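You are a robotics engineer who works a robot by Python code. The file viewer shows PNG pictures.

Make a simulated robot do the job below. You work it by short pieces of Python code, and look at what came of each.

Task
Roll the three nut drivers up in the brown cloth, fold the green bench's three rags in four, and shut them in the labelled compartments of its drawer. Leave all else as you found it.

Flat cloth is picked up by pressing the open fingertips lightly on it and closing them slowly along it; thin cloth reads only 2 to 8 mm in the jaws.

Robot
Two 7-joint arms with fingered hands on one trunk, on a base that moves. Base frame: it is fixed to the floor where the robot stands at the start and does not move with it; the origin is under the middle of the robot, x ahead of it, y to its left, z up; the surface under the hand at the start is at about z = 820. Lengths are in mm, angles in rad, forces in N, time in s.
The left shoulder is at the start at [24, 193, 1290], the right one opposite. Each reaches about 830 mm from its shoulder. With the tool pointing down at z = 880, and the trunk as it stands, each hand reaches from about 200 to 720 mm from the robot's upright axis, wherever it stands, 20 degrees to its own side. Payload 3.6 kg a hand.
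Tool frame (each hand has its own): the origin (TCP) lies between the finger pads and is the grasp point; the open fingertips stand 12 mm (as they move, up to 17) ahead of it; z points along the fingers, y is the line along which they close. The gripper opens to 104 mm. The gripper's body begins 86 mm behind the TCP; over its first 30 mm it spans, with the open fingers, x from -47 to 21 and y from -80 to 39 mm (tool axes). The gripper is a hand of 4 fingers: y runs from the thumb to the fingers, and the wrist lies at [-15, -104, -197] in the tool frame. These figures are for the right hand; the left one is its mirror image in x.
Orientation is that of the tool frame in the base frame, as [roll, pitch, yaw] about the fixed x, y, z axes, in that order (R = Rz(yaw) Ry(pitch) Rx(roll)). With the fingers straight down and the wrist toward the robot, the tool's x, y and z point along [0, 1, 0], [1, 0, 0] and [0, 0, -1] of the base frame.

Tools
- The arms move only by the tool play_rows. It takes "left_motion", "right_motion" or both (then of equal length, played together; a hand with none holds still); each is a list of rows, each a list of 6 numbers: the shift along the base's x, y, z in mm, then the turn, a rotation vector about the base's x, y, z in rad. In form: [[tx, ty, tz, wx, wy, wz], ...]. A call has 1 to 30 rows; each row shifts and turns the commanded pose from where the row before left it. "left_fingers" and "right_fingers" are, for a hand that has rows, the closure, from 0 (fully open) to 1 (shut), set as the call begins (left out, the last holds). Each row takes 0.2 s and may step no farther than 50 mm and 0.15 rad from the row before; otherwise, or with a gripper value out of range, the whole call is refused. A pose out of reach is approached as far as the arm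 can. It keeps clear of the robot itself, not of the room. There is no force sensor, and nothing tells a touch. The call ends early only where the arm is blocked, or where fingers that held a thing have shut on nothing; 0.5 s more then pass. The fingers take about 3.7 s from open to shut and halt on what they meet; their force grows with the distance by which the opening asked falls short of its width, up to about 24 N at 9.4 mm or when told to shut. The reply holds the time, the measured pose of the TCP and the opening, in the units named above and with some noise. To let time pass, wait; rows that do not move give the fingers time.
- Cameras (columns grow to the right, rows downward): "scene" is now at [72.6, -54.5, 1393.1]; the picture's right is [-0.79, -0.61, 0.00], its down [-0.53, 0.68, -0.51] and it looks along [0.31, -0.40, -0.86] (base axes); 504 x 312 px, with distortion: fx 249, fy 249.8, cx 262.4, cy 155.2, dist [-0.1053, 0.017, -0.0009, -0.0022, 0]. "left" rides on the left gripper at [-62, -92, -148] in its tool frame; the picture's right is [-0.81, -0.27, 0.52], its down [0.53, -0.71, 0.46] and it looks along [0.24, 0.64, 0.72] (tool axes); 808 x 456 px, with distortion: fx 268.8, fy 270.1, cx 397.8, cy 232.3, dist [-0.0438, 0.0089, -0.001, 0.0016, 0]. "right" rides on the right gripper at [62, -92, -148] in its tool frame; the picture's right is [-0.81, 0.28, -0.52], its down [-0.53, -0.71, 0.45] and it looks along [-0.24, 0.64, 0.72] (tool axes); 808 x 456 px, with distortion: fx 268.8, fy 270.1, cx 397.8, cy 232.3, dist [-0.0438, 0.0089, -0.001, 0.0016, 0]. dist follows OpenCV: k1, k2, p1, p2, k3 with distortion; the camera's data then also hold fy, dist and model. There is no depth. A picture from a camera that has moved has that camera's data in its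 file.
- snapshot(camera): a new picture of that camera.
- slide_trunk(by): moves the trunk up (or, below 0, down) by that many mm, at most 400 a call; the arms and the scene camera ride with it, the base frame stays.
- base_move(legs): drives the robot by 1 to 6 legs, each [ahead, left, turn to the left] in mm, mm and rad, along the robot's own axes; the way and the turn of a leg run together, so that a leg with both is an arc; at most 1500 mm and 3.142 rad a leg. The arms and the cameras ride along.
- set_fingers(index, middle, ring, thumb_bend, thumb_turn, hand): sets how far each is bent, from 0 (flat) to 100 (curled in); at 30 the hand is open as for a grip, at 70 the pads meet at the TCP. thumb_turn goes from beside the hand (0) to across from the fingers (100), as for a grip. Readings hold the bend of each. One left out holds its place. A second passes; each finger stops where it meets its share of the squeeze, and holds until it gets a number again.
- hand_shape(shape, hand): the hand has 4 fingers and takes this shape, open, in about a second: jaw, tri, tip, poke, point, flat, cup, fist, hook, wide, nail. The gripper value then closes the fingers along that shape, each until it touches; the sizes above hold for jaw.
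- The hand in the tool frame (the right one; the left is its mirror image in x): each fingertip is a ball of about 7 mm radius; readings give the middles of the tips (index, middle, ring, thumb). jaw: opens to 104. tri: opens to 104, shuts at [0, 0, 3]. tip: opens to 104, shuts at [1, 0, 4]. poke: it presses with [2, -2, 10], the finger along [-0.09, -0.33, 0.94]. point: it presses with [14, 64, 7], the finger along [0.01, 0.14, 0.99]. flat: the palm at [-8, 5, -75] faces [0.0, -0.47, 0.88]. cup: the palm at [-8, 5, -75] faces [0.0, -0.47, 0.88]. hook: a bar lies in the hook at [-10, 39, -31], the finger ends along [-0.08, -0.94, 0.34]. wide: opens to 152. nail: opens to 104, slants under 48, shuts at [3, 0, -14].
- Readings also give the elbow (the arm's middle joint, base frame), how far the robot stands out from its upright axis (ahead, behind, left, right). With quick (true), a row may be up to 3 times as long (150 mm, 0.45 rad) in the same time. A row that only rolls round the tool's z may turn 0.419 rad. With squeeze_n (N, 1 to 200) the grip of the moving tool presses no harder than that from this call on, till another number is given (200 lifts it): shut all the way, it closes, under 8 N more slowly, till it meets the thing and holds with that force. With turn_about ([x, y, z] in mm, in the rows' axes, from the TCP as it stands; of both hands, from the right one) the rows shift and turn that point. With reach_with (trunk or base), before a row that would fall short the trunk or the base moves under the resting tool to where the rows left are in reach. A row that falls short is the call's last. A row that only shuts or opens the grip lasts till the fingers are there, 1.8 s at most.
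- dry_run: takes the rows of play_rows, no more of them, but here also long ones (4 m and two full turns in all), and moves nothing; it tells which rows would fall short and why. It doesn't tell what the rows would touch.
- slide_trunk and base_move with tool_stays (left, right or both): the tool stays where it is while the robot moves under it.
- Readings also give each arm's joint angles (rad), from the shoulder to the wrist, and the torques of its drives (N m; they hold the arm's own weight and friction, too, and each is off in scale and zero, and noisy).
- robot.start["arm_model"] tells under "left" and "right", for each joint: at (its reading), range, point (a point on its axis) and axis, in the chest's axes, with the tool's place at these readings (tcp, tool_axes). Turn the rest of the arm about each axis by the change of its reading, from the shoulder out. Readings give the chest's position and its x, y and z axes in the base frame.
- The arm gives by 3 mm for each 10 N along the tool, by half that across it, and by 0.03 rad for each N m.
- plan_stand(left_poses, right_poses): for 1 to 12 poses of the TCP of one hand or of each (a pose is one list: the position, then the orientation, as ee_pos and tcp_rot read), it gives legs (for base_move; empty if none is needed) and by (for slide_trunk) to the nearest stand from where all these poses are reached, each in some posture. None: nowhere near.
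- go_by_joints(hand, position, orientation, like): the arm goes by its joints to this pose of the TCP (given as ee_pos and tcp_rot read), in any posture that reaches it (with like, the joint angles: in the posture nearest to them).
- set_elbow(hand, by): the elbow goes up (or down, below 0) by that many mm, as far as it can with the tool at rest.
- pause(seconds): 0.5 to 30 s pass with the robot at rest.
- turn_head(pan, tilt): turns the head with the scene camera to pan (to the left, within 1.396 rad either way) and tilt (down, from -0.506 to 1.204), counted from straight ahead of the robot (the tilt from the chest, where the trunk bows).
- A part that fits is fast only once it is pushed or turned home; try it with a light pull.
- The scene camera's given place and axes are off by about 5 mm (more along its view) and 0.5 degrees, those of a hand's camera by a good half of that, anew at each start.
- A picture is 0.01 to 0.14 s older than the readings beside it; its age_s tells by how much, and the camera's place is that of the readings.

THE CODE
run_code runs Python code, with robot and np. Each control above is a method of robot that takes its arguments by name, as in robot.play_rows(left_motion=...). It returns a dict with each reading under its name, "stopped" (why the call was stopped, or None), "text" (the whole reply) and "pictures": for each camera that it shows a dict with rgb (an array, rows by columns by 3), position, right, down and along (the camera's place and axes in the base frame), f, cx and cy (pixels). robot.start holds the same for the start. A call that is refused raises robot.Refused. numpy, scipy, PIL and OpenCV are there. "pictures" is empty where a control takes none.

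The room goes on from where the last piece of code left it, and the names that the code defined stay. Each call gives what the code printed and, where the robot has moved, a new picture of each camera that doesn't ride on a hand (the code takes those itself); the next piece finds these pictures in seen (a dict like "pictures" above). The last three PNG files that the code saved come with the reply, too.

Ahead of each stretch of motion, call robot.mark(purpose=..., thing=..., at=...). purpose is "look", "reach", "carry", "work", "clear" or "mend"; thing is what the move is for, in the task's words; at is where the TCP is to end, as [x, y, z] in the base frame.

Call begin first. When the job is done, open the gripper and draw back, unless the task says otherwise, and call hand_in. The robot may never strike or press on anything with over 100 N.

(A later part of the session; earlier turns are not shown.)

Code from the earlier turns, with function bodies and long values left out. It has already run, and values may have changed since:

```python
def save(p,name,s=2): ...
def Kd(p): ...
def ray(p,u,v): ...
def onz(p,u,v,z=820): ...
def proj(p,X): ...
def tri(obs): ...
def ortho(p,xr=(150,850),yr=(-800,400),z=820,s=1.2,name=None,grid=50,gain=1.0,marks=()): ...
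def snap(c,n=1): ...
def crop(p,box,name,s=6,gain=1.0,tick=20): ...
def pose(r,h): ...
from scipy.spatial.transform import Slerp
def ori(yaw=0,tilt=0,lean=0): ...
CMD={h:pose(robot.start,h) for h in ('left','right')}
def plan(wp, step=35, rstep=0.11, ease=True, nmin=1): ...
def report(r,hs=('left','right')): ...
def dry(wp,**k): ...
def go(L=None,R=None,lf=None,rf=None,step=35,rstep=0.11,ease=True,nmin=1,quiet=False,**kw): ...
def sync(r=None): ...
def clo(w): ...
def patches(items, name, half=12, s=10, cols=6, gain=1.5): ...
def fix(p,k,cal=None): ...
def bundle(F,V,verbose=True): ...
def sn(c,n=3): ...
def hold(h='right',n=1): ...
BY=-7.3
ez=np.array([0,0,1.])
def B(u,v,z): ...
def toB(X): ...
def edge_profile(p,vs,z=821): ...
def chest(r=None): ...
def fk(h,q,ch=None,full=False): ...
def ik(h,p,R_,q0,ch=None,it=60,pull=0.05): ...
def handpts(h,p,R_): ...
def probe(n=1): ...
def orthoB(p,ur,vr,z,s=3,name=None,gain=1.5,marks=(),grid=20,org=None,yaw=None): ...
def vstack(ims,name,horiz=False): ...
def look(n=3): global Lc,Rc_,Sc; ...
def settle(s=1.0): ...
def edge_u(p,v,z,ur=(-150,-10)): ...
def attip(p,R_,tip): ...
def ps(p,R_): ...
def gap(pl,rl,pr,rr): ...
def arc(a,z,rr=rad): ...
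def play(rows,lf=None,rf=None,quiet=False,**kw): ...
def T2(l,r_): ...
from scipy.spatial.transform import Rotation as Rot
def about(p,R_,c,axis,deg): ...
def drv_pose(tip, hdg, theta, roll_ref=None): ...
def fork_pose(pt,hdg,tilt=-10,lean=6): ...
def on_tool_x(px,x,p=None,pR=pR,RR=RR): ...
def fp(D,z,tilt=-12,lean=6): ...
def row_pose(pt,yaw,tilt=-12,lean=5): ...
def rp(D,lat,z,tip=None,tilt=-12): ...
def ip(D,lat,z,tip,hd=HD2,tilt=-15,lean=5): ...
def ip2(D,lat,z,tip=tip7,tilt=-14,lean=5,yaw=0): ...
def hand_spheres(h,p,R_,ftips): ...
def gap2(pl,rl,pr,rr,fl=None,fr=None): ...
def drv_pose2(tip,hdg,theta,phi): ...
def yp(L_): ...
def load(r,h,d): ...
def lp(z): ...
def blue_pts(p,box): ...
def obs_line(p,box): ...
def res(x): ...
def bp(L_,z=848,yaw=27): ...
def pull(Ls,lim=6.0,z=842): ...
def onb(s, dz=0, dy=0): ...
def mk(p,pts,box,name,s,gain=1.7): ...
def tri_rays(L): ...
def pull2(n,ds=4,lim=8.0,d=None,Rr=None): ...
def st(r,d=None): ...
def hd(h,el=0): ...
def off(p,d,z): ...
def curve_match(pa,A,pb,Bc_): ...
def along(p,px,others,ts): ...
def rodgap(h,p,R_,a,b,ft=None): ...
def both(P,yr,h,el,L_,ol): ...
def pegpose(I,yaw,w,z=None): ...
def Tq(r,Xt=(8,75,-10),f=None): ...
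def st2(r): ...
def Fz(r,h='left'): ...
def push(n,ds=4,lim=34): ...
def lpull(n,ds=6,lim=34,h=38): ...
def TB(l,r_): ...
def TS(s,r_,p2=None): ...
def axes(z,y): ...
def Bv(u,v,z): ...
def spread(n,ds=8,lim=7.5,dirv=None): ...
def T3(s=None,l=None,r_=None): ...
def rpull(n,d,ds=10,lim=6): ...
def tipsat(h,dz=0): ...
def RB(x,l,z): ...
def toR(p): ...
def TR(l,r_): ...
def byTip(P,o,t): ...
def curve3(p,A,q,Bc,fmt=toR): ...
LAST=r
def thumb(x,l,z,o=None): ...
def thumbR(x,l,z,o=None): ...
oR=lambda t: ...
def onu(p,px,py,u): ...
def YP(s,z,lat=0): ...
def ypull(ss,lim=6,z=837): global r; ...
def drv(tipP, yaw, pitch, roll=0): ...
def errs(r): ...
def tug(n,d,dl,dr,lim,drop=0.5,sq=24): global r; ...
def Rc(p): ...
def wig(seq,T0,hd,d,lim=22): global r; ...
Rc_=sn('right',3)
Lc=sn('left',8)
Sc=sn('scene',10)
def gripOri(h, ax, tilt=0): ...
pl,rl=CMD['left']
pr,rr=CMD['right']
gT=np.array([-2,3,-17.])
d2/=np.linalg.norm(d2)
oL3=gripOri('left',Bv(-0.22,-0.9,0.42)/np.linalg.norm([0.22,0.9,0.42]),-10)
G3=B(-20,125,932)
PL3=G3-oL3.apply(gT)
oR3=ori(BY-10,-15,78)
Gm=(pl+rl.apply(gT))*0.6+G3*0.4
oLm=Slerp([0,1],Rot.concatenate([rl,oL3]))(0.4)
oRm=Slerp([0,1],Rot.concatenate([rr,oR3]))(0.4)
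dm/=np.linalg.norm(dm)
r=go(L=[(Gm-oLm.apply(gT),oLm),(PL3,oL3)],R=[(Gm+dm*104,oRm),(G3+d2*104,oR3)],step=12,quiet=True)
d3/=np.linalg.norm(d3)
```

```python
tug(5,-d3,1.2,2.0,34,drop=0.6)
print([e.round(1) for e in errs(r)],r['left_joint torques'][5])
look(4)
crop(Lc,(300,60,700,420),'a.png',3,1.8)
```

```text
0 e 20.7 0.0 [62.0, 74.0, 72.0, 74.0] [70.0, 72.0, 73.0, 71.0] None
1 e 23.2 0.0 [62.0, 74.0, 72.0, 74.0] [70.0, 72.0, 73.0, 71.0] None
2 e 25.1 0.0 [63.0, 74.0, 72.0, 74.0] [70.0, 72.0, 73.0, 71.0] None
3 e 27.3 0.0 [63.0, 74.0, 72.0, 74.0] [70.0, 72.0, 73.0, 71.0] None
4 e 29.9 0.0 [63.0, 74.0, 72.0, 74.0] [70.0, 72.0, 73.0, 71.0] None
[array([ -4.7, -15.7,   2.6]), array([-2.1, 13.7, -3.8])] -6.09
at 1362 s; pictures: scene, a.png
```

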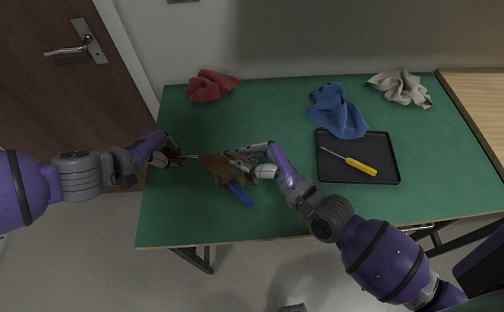

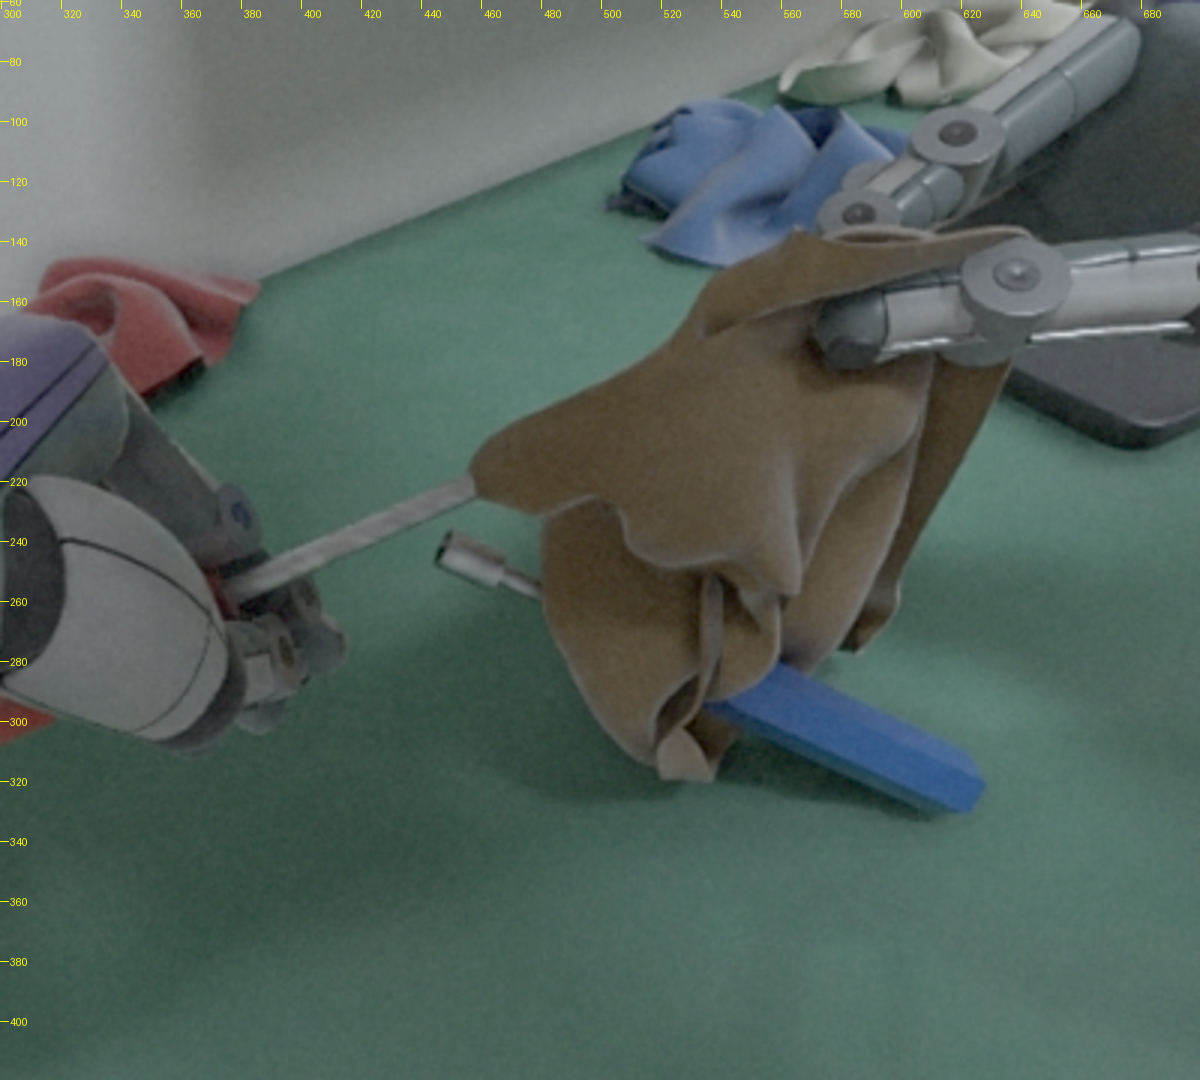

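```python
tug(6,-d3,1.0,2.2,41,drop=0.6)
print([e.round(1) for e in errs(r)],r['left_joint torques'][5])
look(4)
crop(Lc,(300,40,740,420),'a.png',3,1.8)
```

```text
0 e 23.8 0.0 [63.0, 73.0, 72.0, 74.0] [70.0, 72.0, 73.0, 71.0] None
1 e 22.3 0.0 [63.0, 73.0, 72.0, 74.0] [70.0, 72.0, 73.0, 71.0] None
2 e 22.4 0.0 [63.0, 73.0, 72.0, 74.0] [70.0, 72.0, 73.0, 71.0] None
3 e 24.6 0.0 [63.0, 73.0, 72.0, 74.0] [70.0, 72.0, 73.0, 71.0] None
4 e 25.9 0.0 [62.0, 73.0, 72.0, 71.0] [70.0, 72.0, 73.0, 71.0] None
5 e 27.0 0.0 [64.0, 74.0, 72.0, 70.0] [70.0, 72.0, 73.0, 71.0] None
[array([ -4.3, -14.5,   2.2]), array([-1.8, 12.1, -3.1])] -5.77
at 1370 s; pictures: scene, a.png
```

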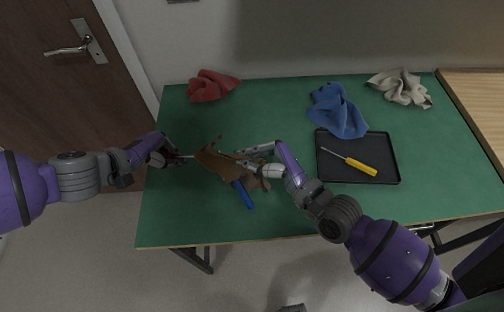

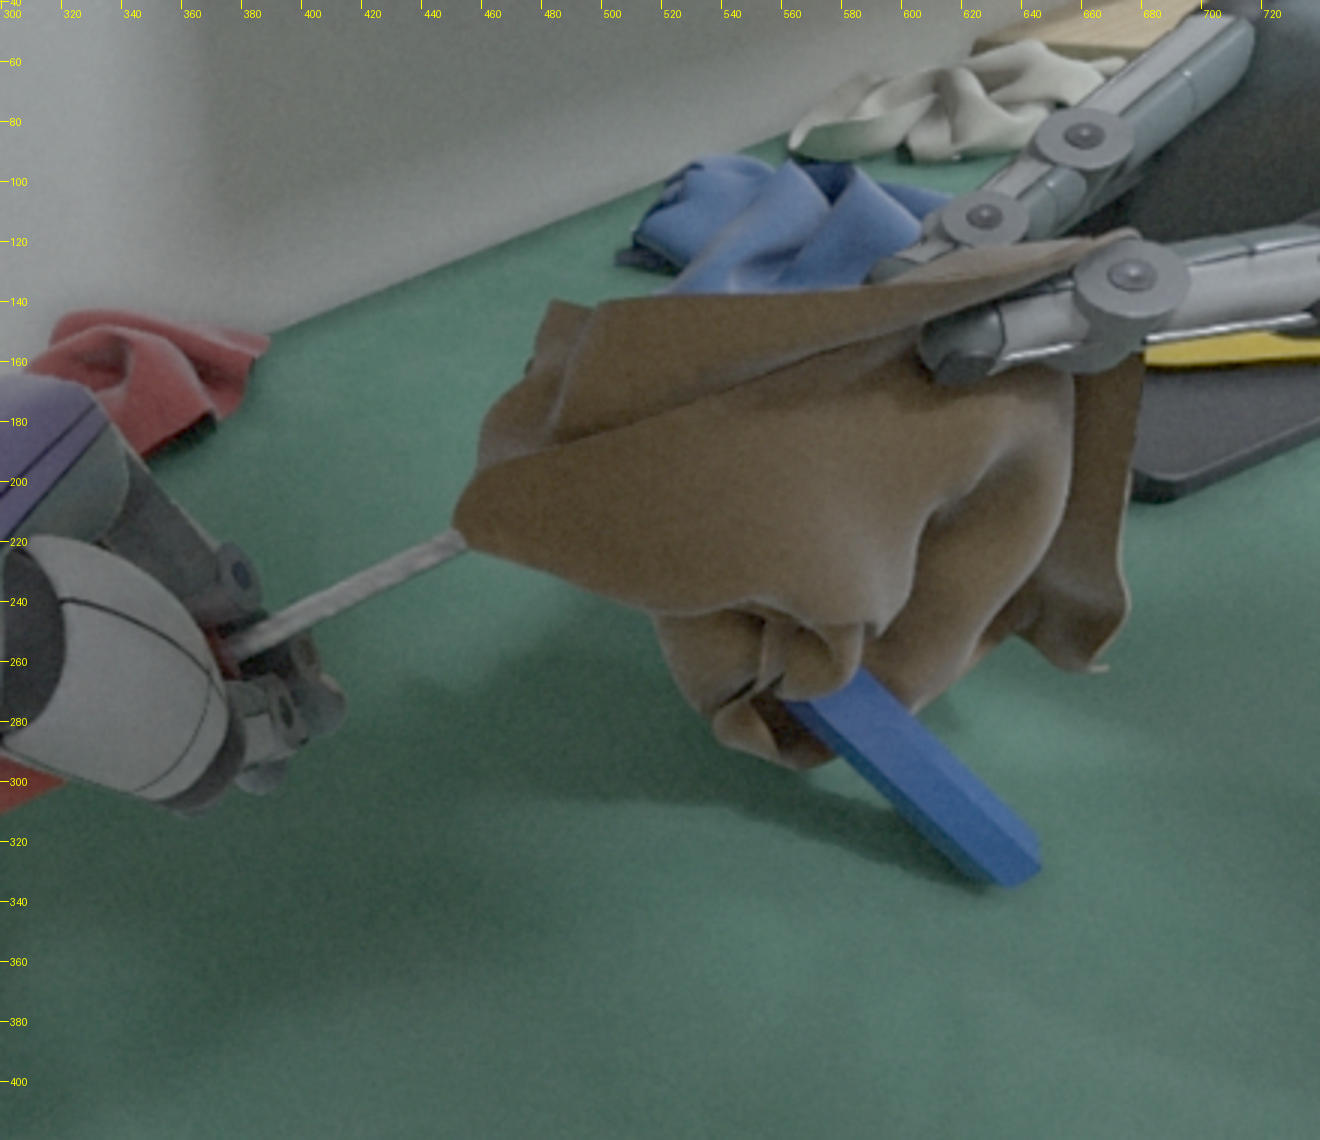

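```python
r=play(hold(['left','right'],1),quiet=True); print([e.round(1) for e in errs(r)],r['left_joint torques'][5])
rows={'left':np.array([np.r_[-d3*6,0,0,0]]*2),'right':np.array([np.r_[d3*19,0,0,0]]*2)}
r=play(rows,quiet=True)
print(r['stopped'],[e.round(1) for e in errs(r)],r['left_joint torques'][5],r['left_bend'],r['right_bend'])
look(3)
crop(Lc,(300,0,808,420),'a.png',3,1.8); crop(Sc,(140,110,330,240),'c.png',6,1.9,10)
```

```text
[array([ -4.4, -14.6,   2.1]), array([-1.8, 12. , -3.1])] -5.66
None [array([-0.3,  0.5, -0.2]), array([-1.5,  0. , -0. ])] 0.46 [67.0, 72.0, 71.0, 70.0, 100.0] [64.0, 72.0, 72.0, 70.0, 100.0]
at 1373 s; pictures: scene, a.png, c.png
```

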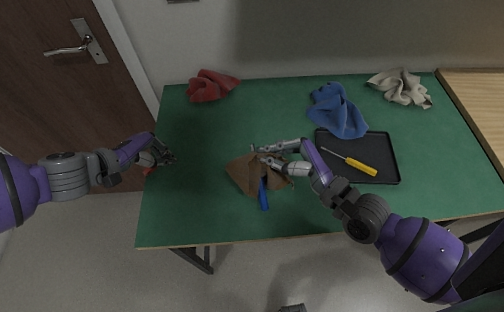

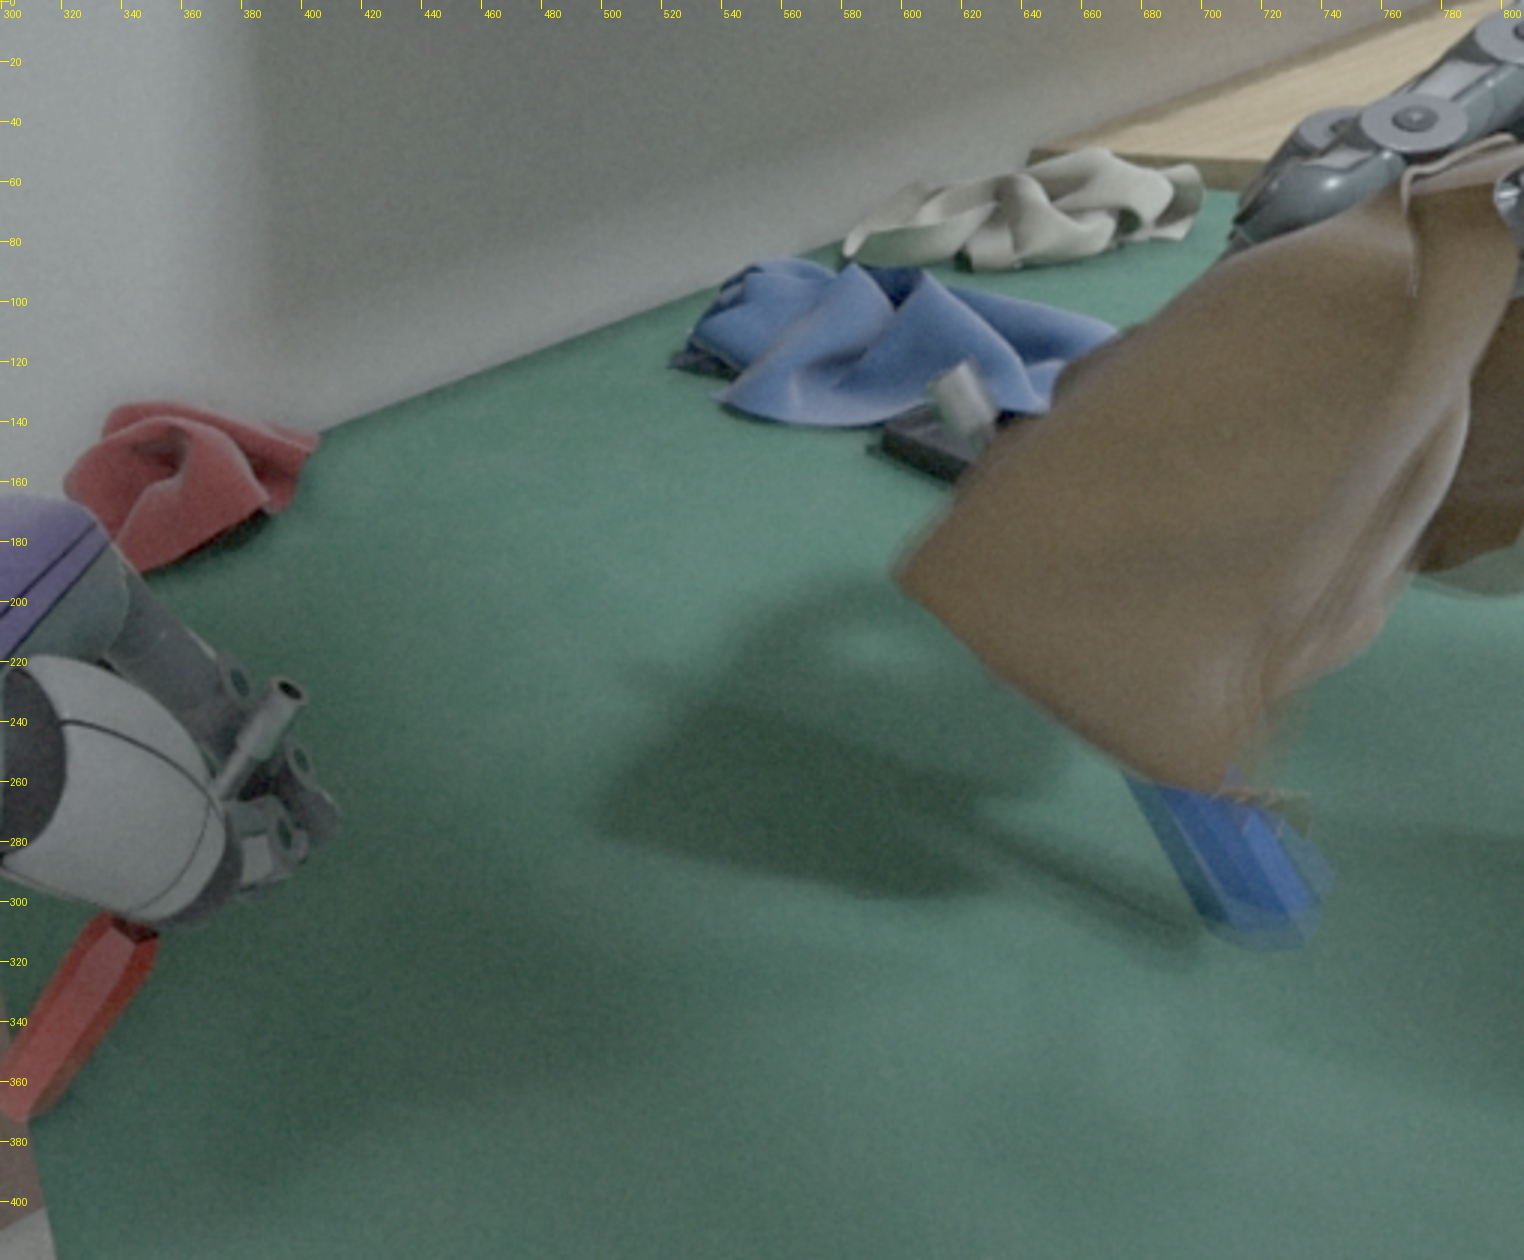

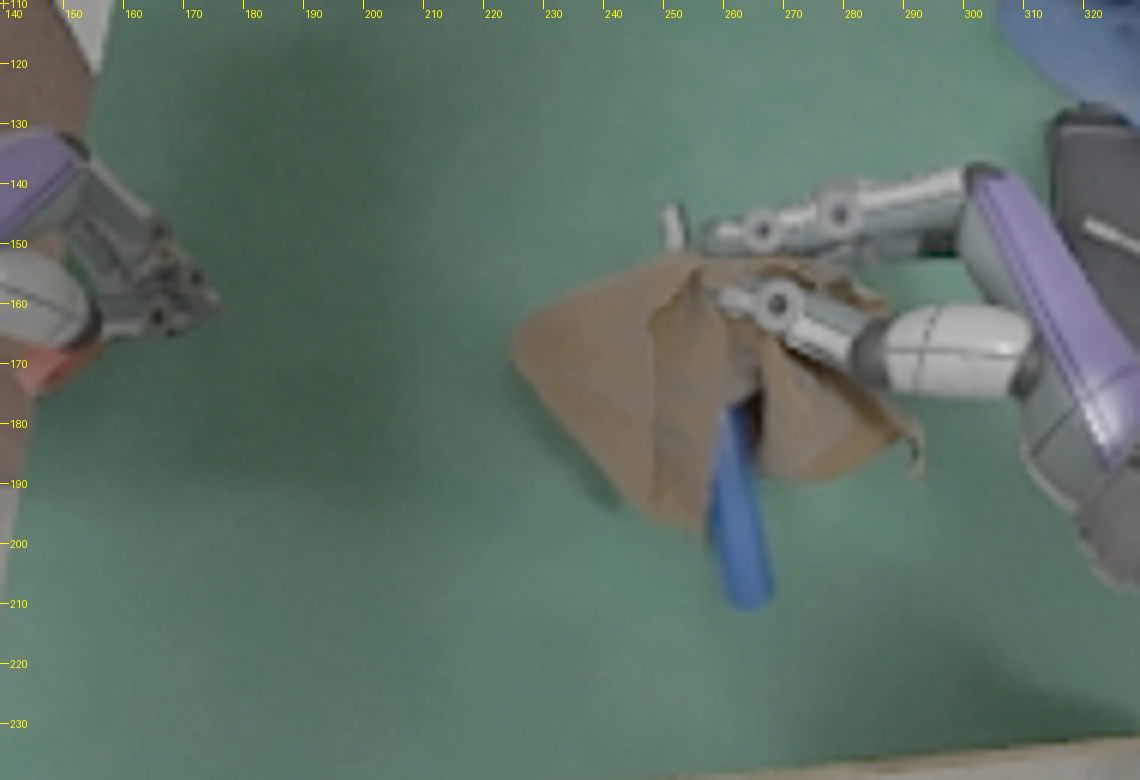

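```python
look(2)
print(toB(CMD['left'][0]).round(),toB(CMD['right'][0]).round())
crop(Lc,(200,150,520,456),'a.png',4,1.8); crop(Sc,(110,110,330,240),'c.png',6,1.9,10); save(Rc_,'r.png',2)
```

```text
[-13. 164. 901.] [-58. -53. 978.]
at 1373 s; pictures: a.png, c.png, r.png
```

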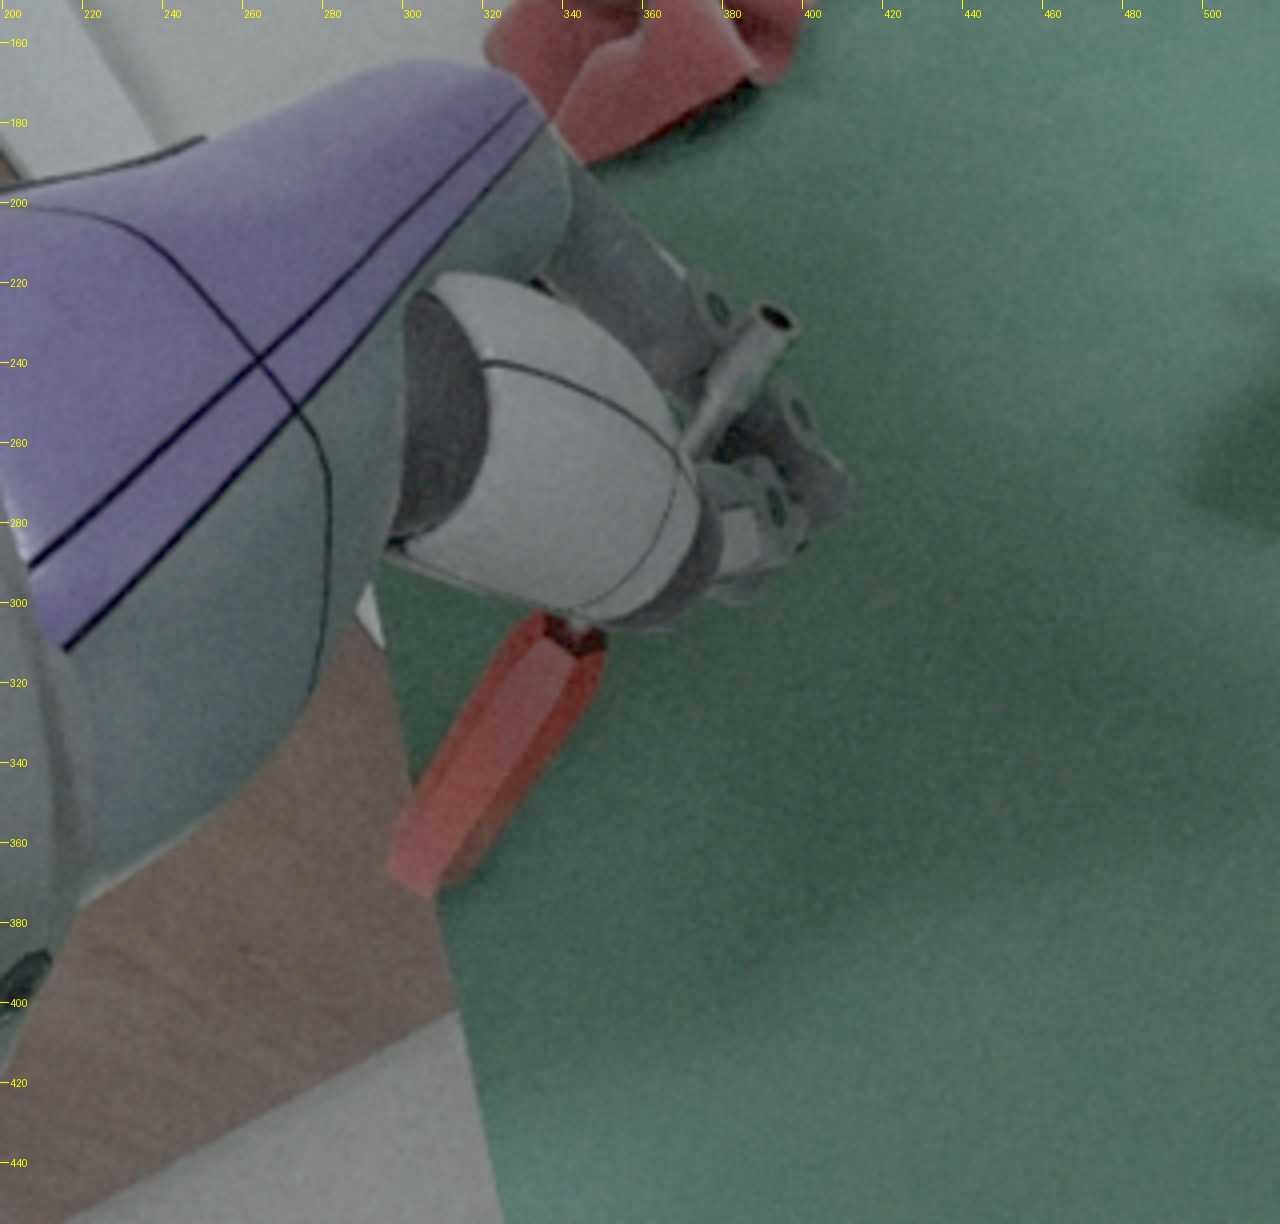

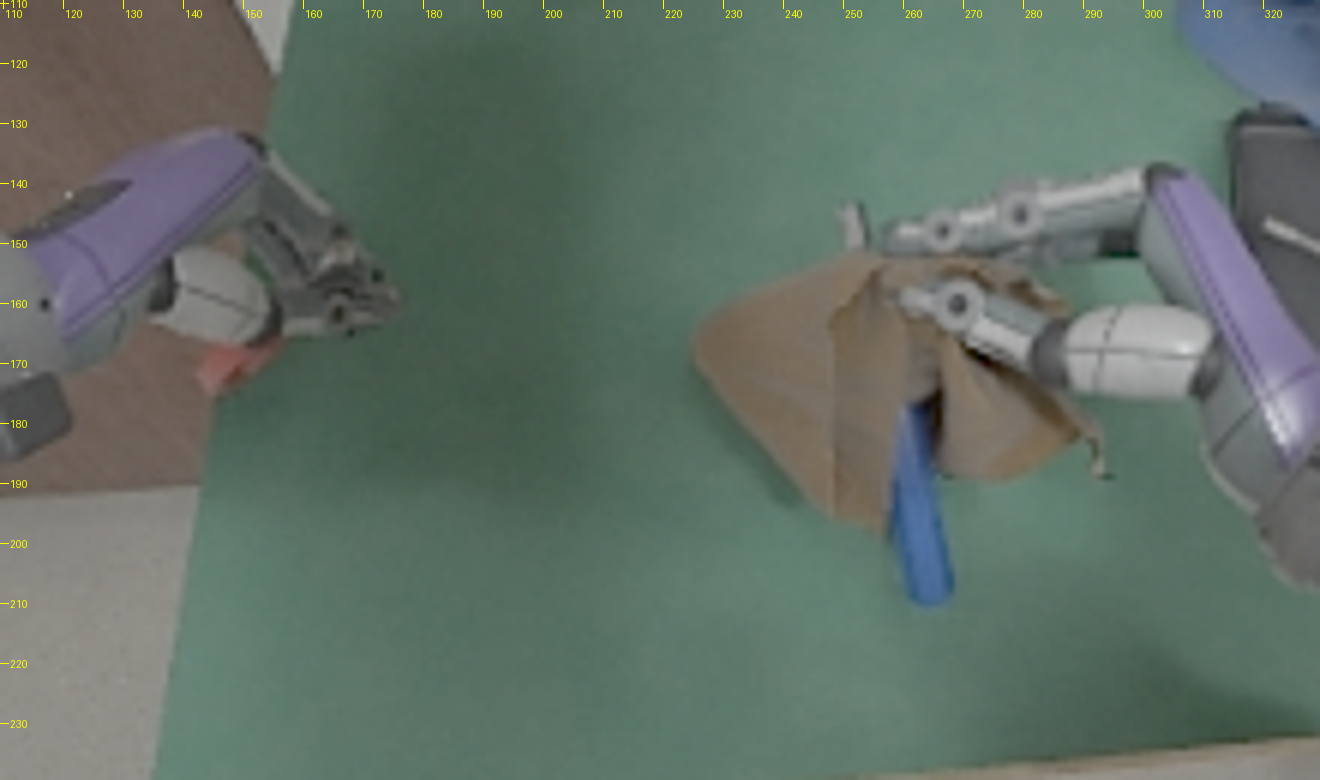

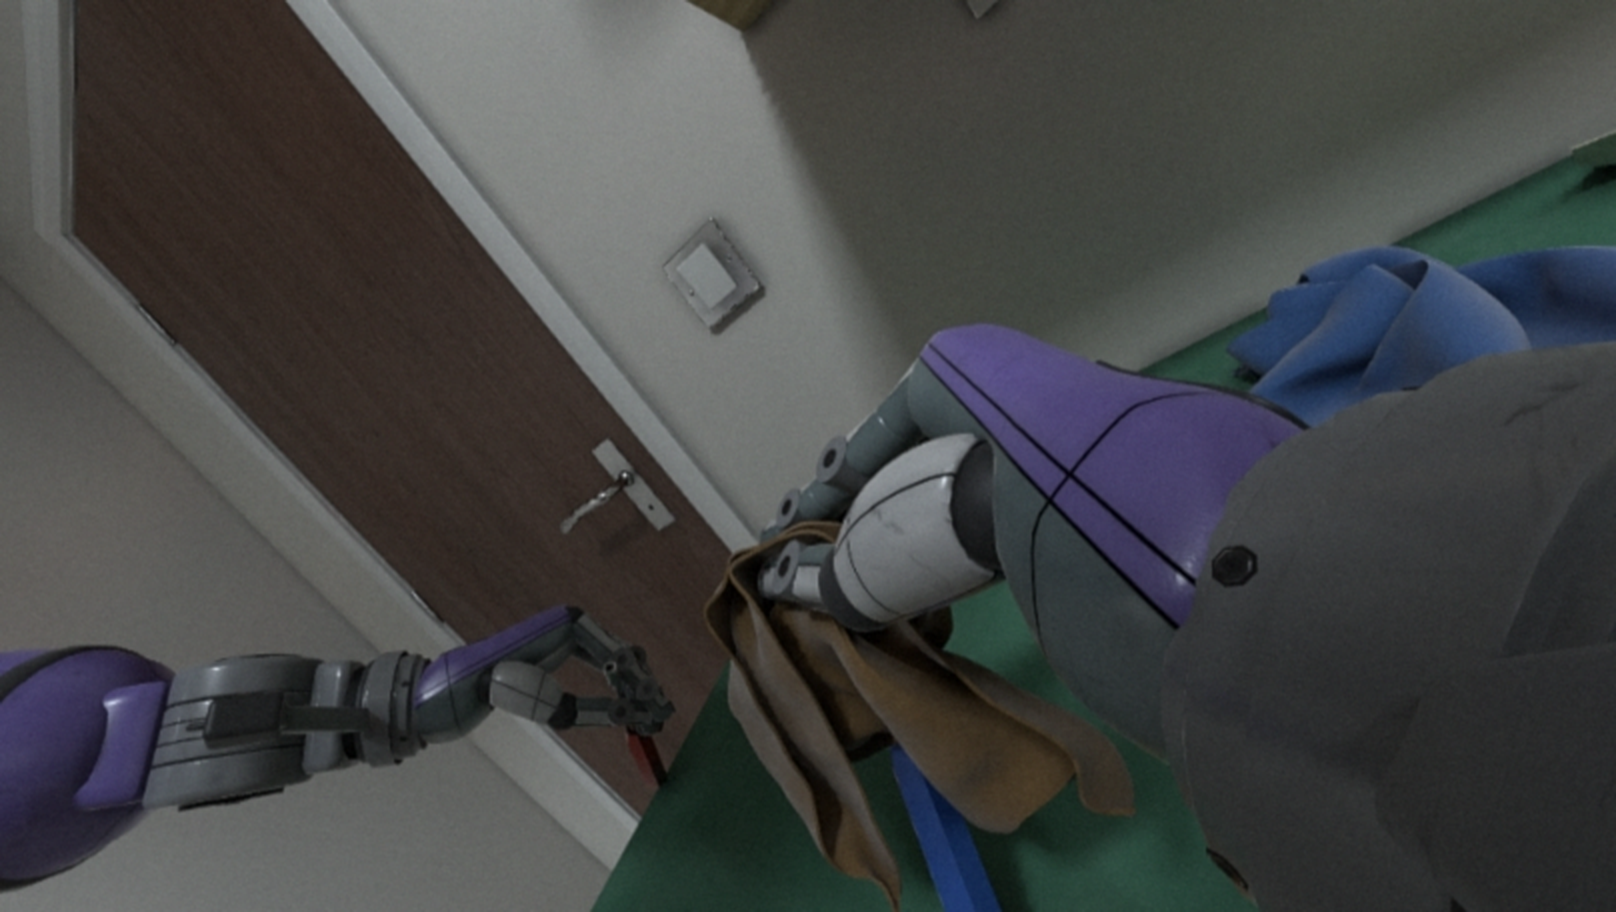

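```python
print('butt',T3((145,172),(304,365),(331,389)))
print('neck',T3(None,(343,307),(319,365)))
print('tip',T3((166,148),(393,228.5),(313,327)))
crop(Rc_,(270,290,360,410),'b.png',9,2.0,10)
for px in [(296,315),(308,375),(324,450)]: print('edge',toB(onz(Lc,*px,819.5)).round())
print(LAST['left_fingertips'])
```

```text
butt (array([ 11., 259., 819.]), array([1.7, 1.4, 2.6]), 128)
neck (array([ -5., 203., 886.]), array([2.9, 2.9]), 42)
tip (array([ -4., 155., 942.]), array([3.8, 3.6, 1.2]), 43)
edge [ 69. 257. 820.]
edge [  1. 256. 820.]
edge [-58. 255. 820.]
[[-7.2, 5.9, 4.8], [10.6, -0.4, 2.0], [27.4, 2.9, 0.3], [0.7, 3.7, 1.3]]
at 1373 s; pictures: b.png
```

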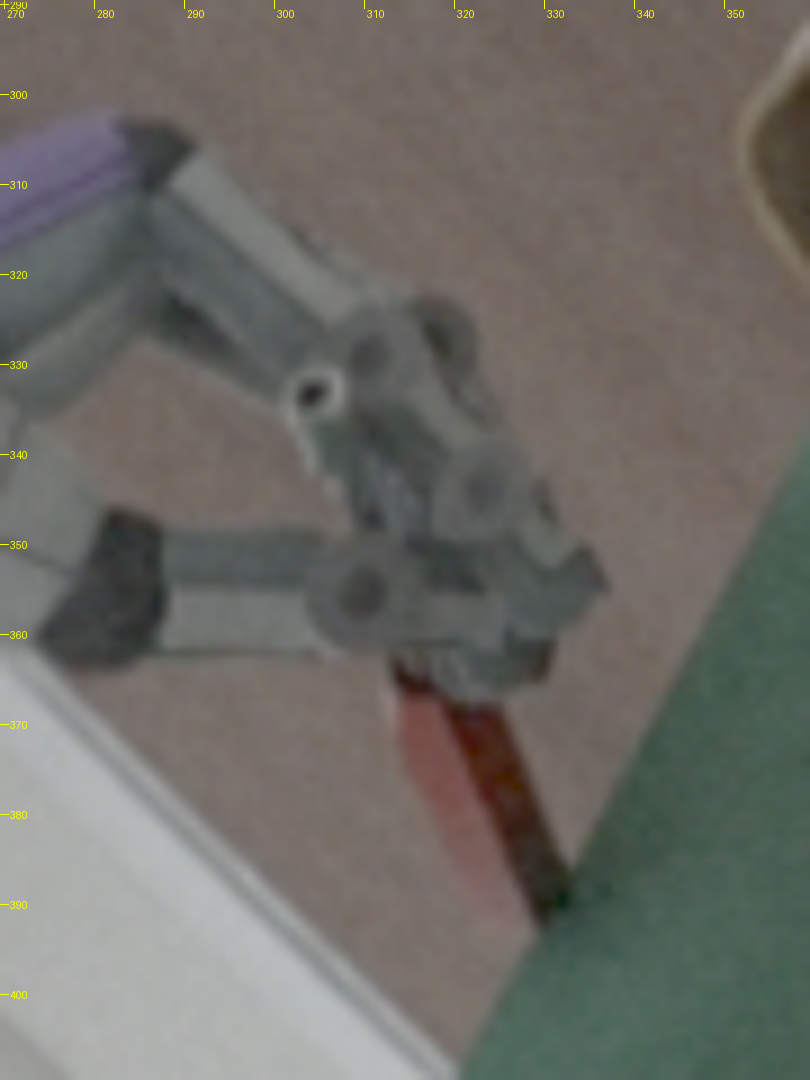

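```python
print('rim',toB(onz(Lc,316,371,819.5)).round())
pl,rl=CMD['left']
piv=B(9,249,820); C0=B(-3,172,919); cT=rl.inv().apply(C0-pl); print(cT.round(),np.linalg.norm(C0-piv))
hdir=(C0-piv)*[1,1,0]; hdir/=np.linalg.norm(hdir); r0=np.linalg.norm(C0-piv); th0=np.degrees(np.arcsin((C0-piv)[2]/r0))
oE=gripOri('left',(hdir*np.cos(.14)+ez*np.sin(.14)),-8); SL=Slerp([0,1],Rot.concatenate([rl,oE]))
wp=[]
for s in (0.2,0.4,0.6,0.8,1.0):
    th=np.radians(th0+(15.5-th0)*s); rr_=r0+3+7*s
    C=piv+rr_*(hdir*np.cos(th)+ez*np.sin(th)); o=SL(s); wp.append((C-o.apply(cT),o))
    print(toB(wp[-1][0]).round(), min((wp[-1][0]+o.apply(t))[2] for t in LAST['left_fingertips']).round(), gap2(*wp[-1],*CMD['right']))
dry({'left':wp})
```

```text
rim [  1. 249. 820.]
[  2.  11. -19.] 125.99206324209473
[-15. 150. 893.] 884.0 (np.float64(196.4), 1, 5)
[-17. 139. 881.] 873.0 (np.float64(179.9), 28, 33)
[-18. 130. 868.] 861.0 (np.float64(160.1), 28, 33)
[-19. 122. 853.] 847.0 (np.float64(142.6), 28, 33)
[-20. 116. 837.] 833.0 (np.float64(128.3), 28, 33)
dry 4 every row is in reach
left fingertips at the last pose, as now bent (base frame): [[487.0, 96.0, 833.0], [487.0, 115.0, 832.0], [492.0, 131.0, 833.0], [488.0, 105.0, 837.0]]
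at 1373 s; pictures: scene
```

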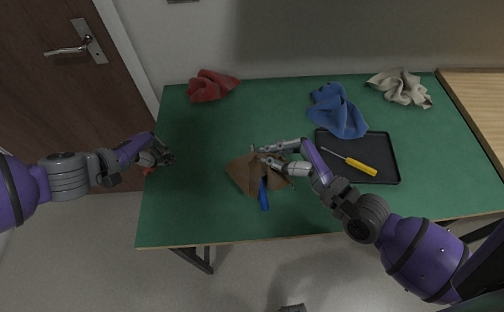

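```python
robot.mark(purpose='mend',thing='red nut driver (lay it down)',at=wp[-1][0].tolist())
r=go(L=wp,step=8,quiet=True); print(r['stopped'],[e.round(1) for e in errs(r)],r['left_bend'])
look(3)
crop(Lc,(150,150,600,456),'a.png',3,1.8); crop(Sc,(110,110,330,240),'c.png',6,1.9,10); crop(Rc_,(250,260,600,456),'b.png',4,2.0,10)
```

```text
None [array([ 0.4,  0.2, -0.7]), array([-1.6,  0.4, -0. ])] [70.0, 72.0, 71.0, 70.0, 100.0]
at 1376 s; pictures: scene, a.png, c.png, b.png
```

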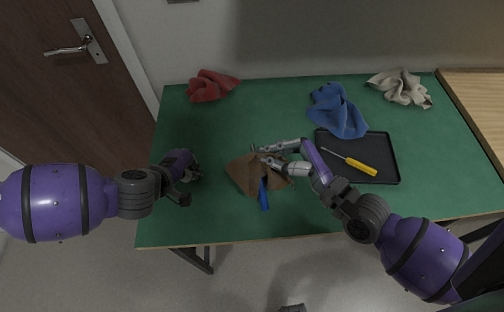

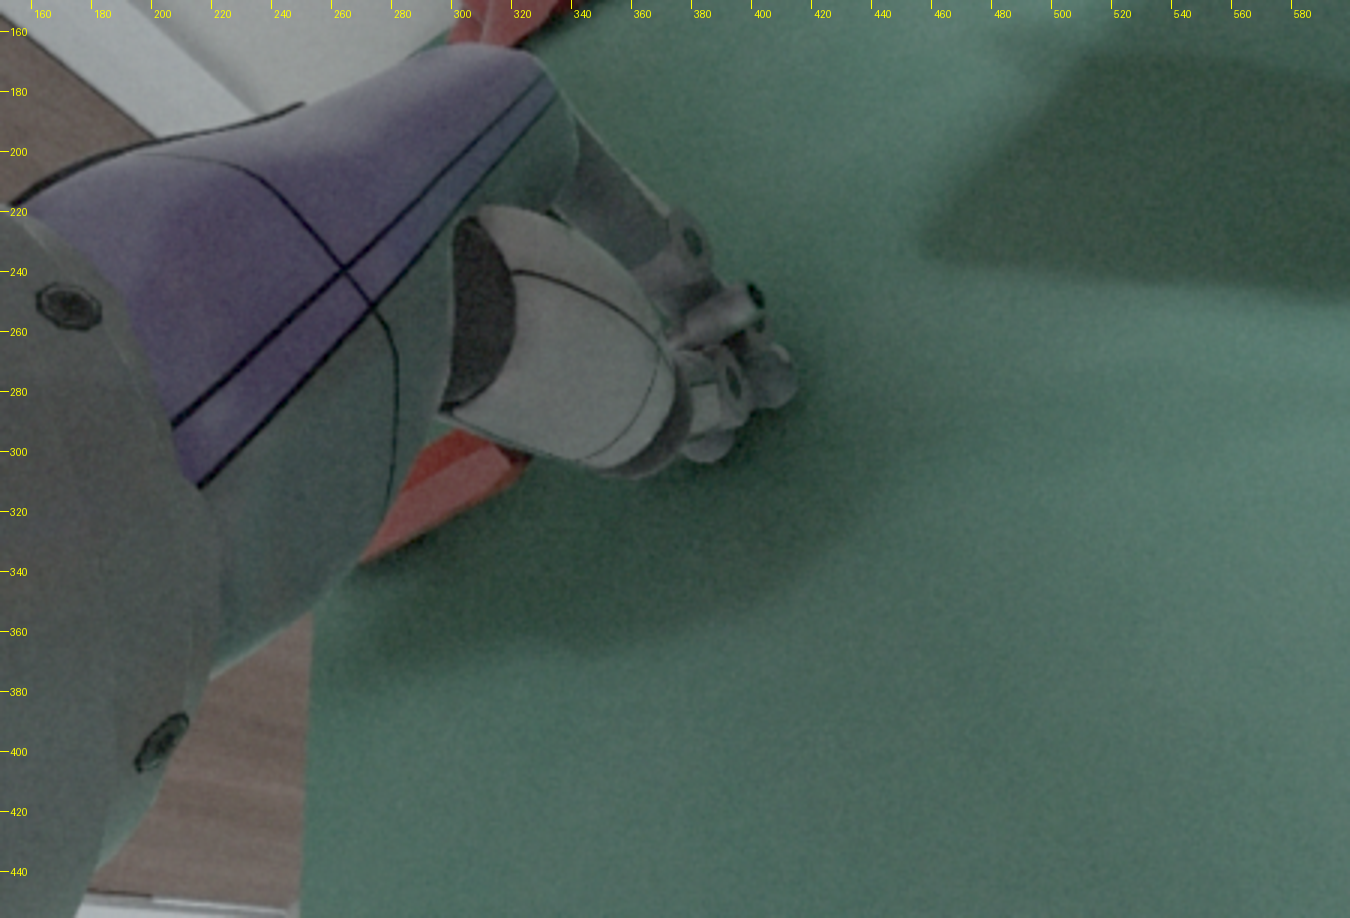

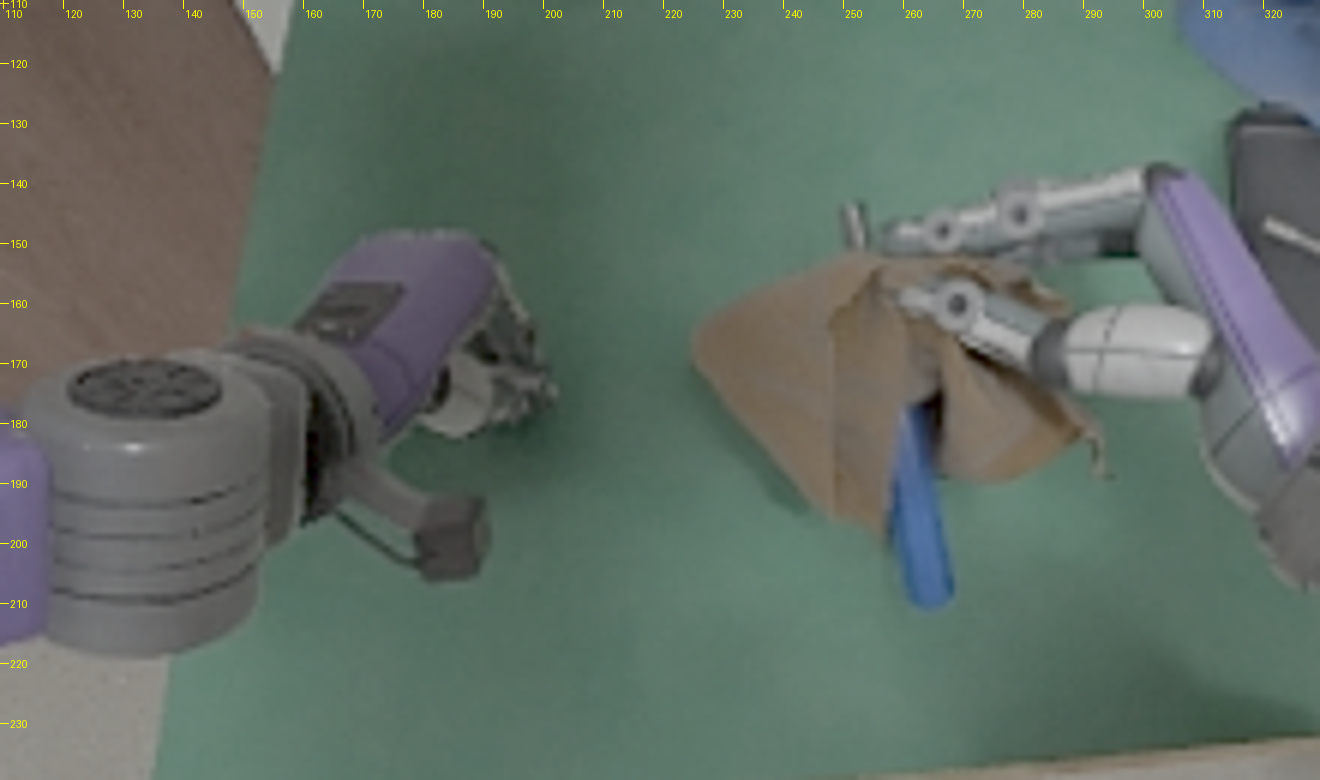

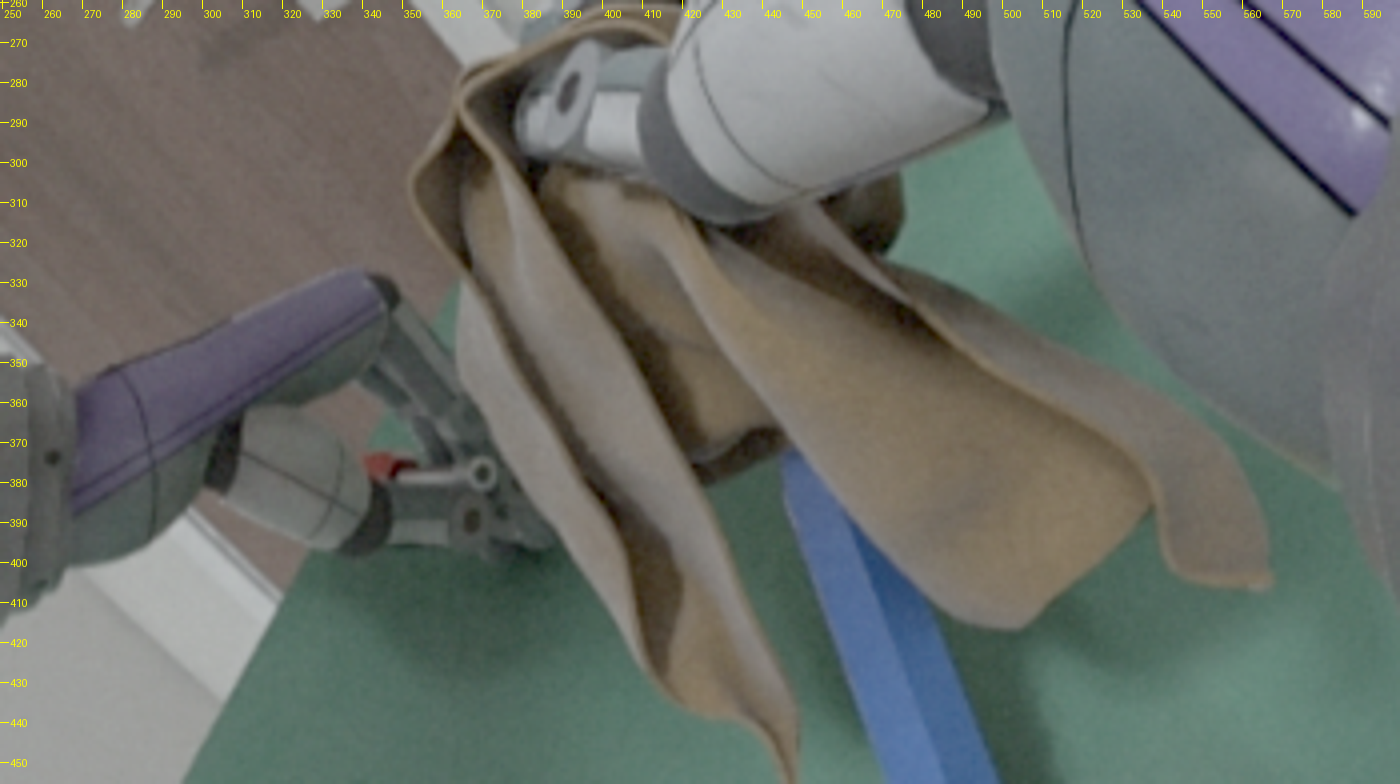

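```python
r=go(L=[(CMD['left'][0]-ez*1.5+Bv(0,-2,0),CMD['left'][1])],lf=clo(18),squeeze_n=5,quiet=True); print(r['stopped'],r['left_gripper_width'])
r=play(hold('left',2),lf=clo(44),squeeze_n=10,quiet=True); print(r['stopped'],r['left_gripper_width'])
look(4)
crop(Lc,(150,150,600,456),'a.png',3,1.8); crop(Rc_,(250,300,450,456),'b.png',6,2.0,10)
```

```text
None 0.0
None 43.1
at 1378 s; pictures: scene, a.png, b.png
```

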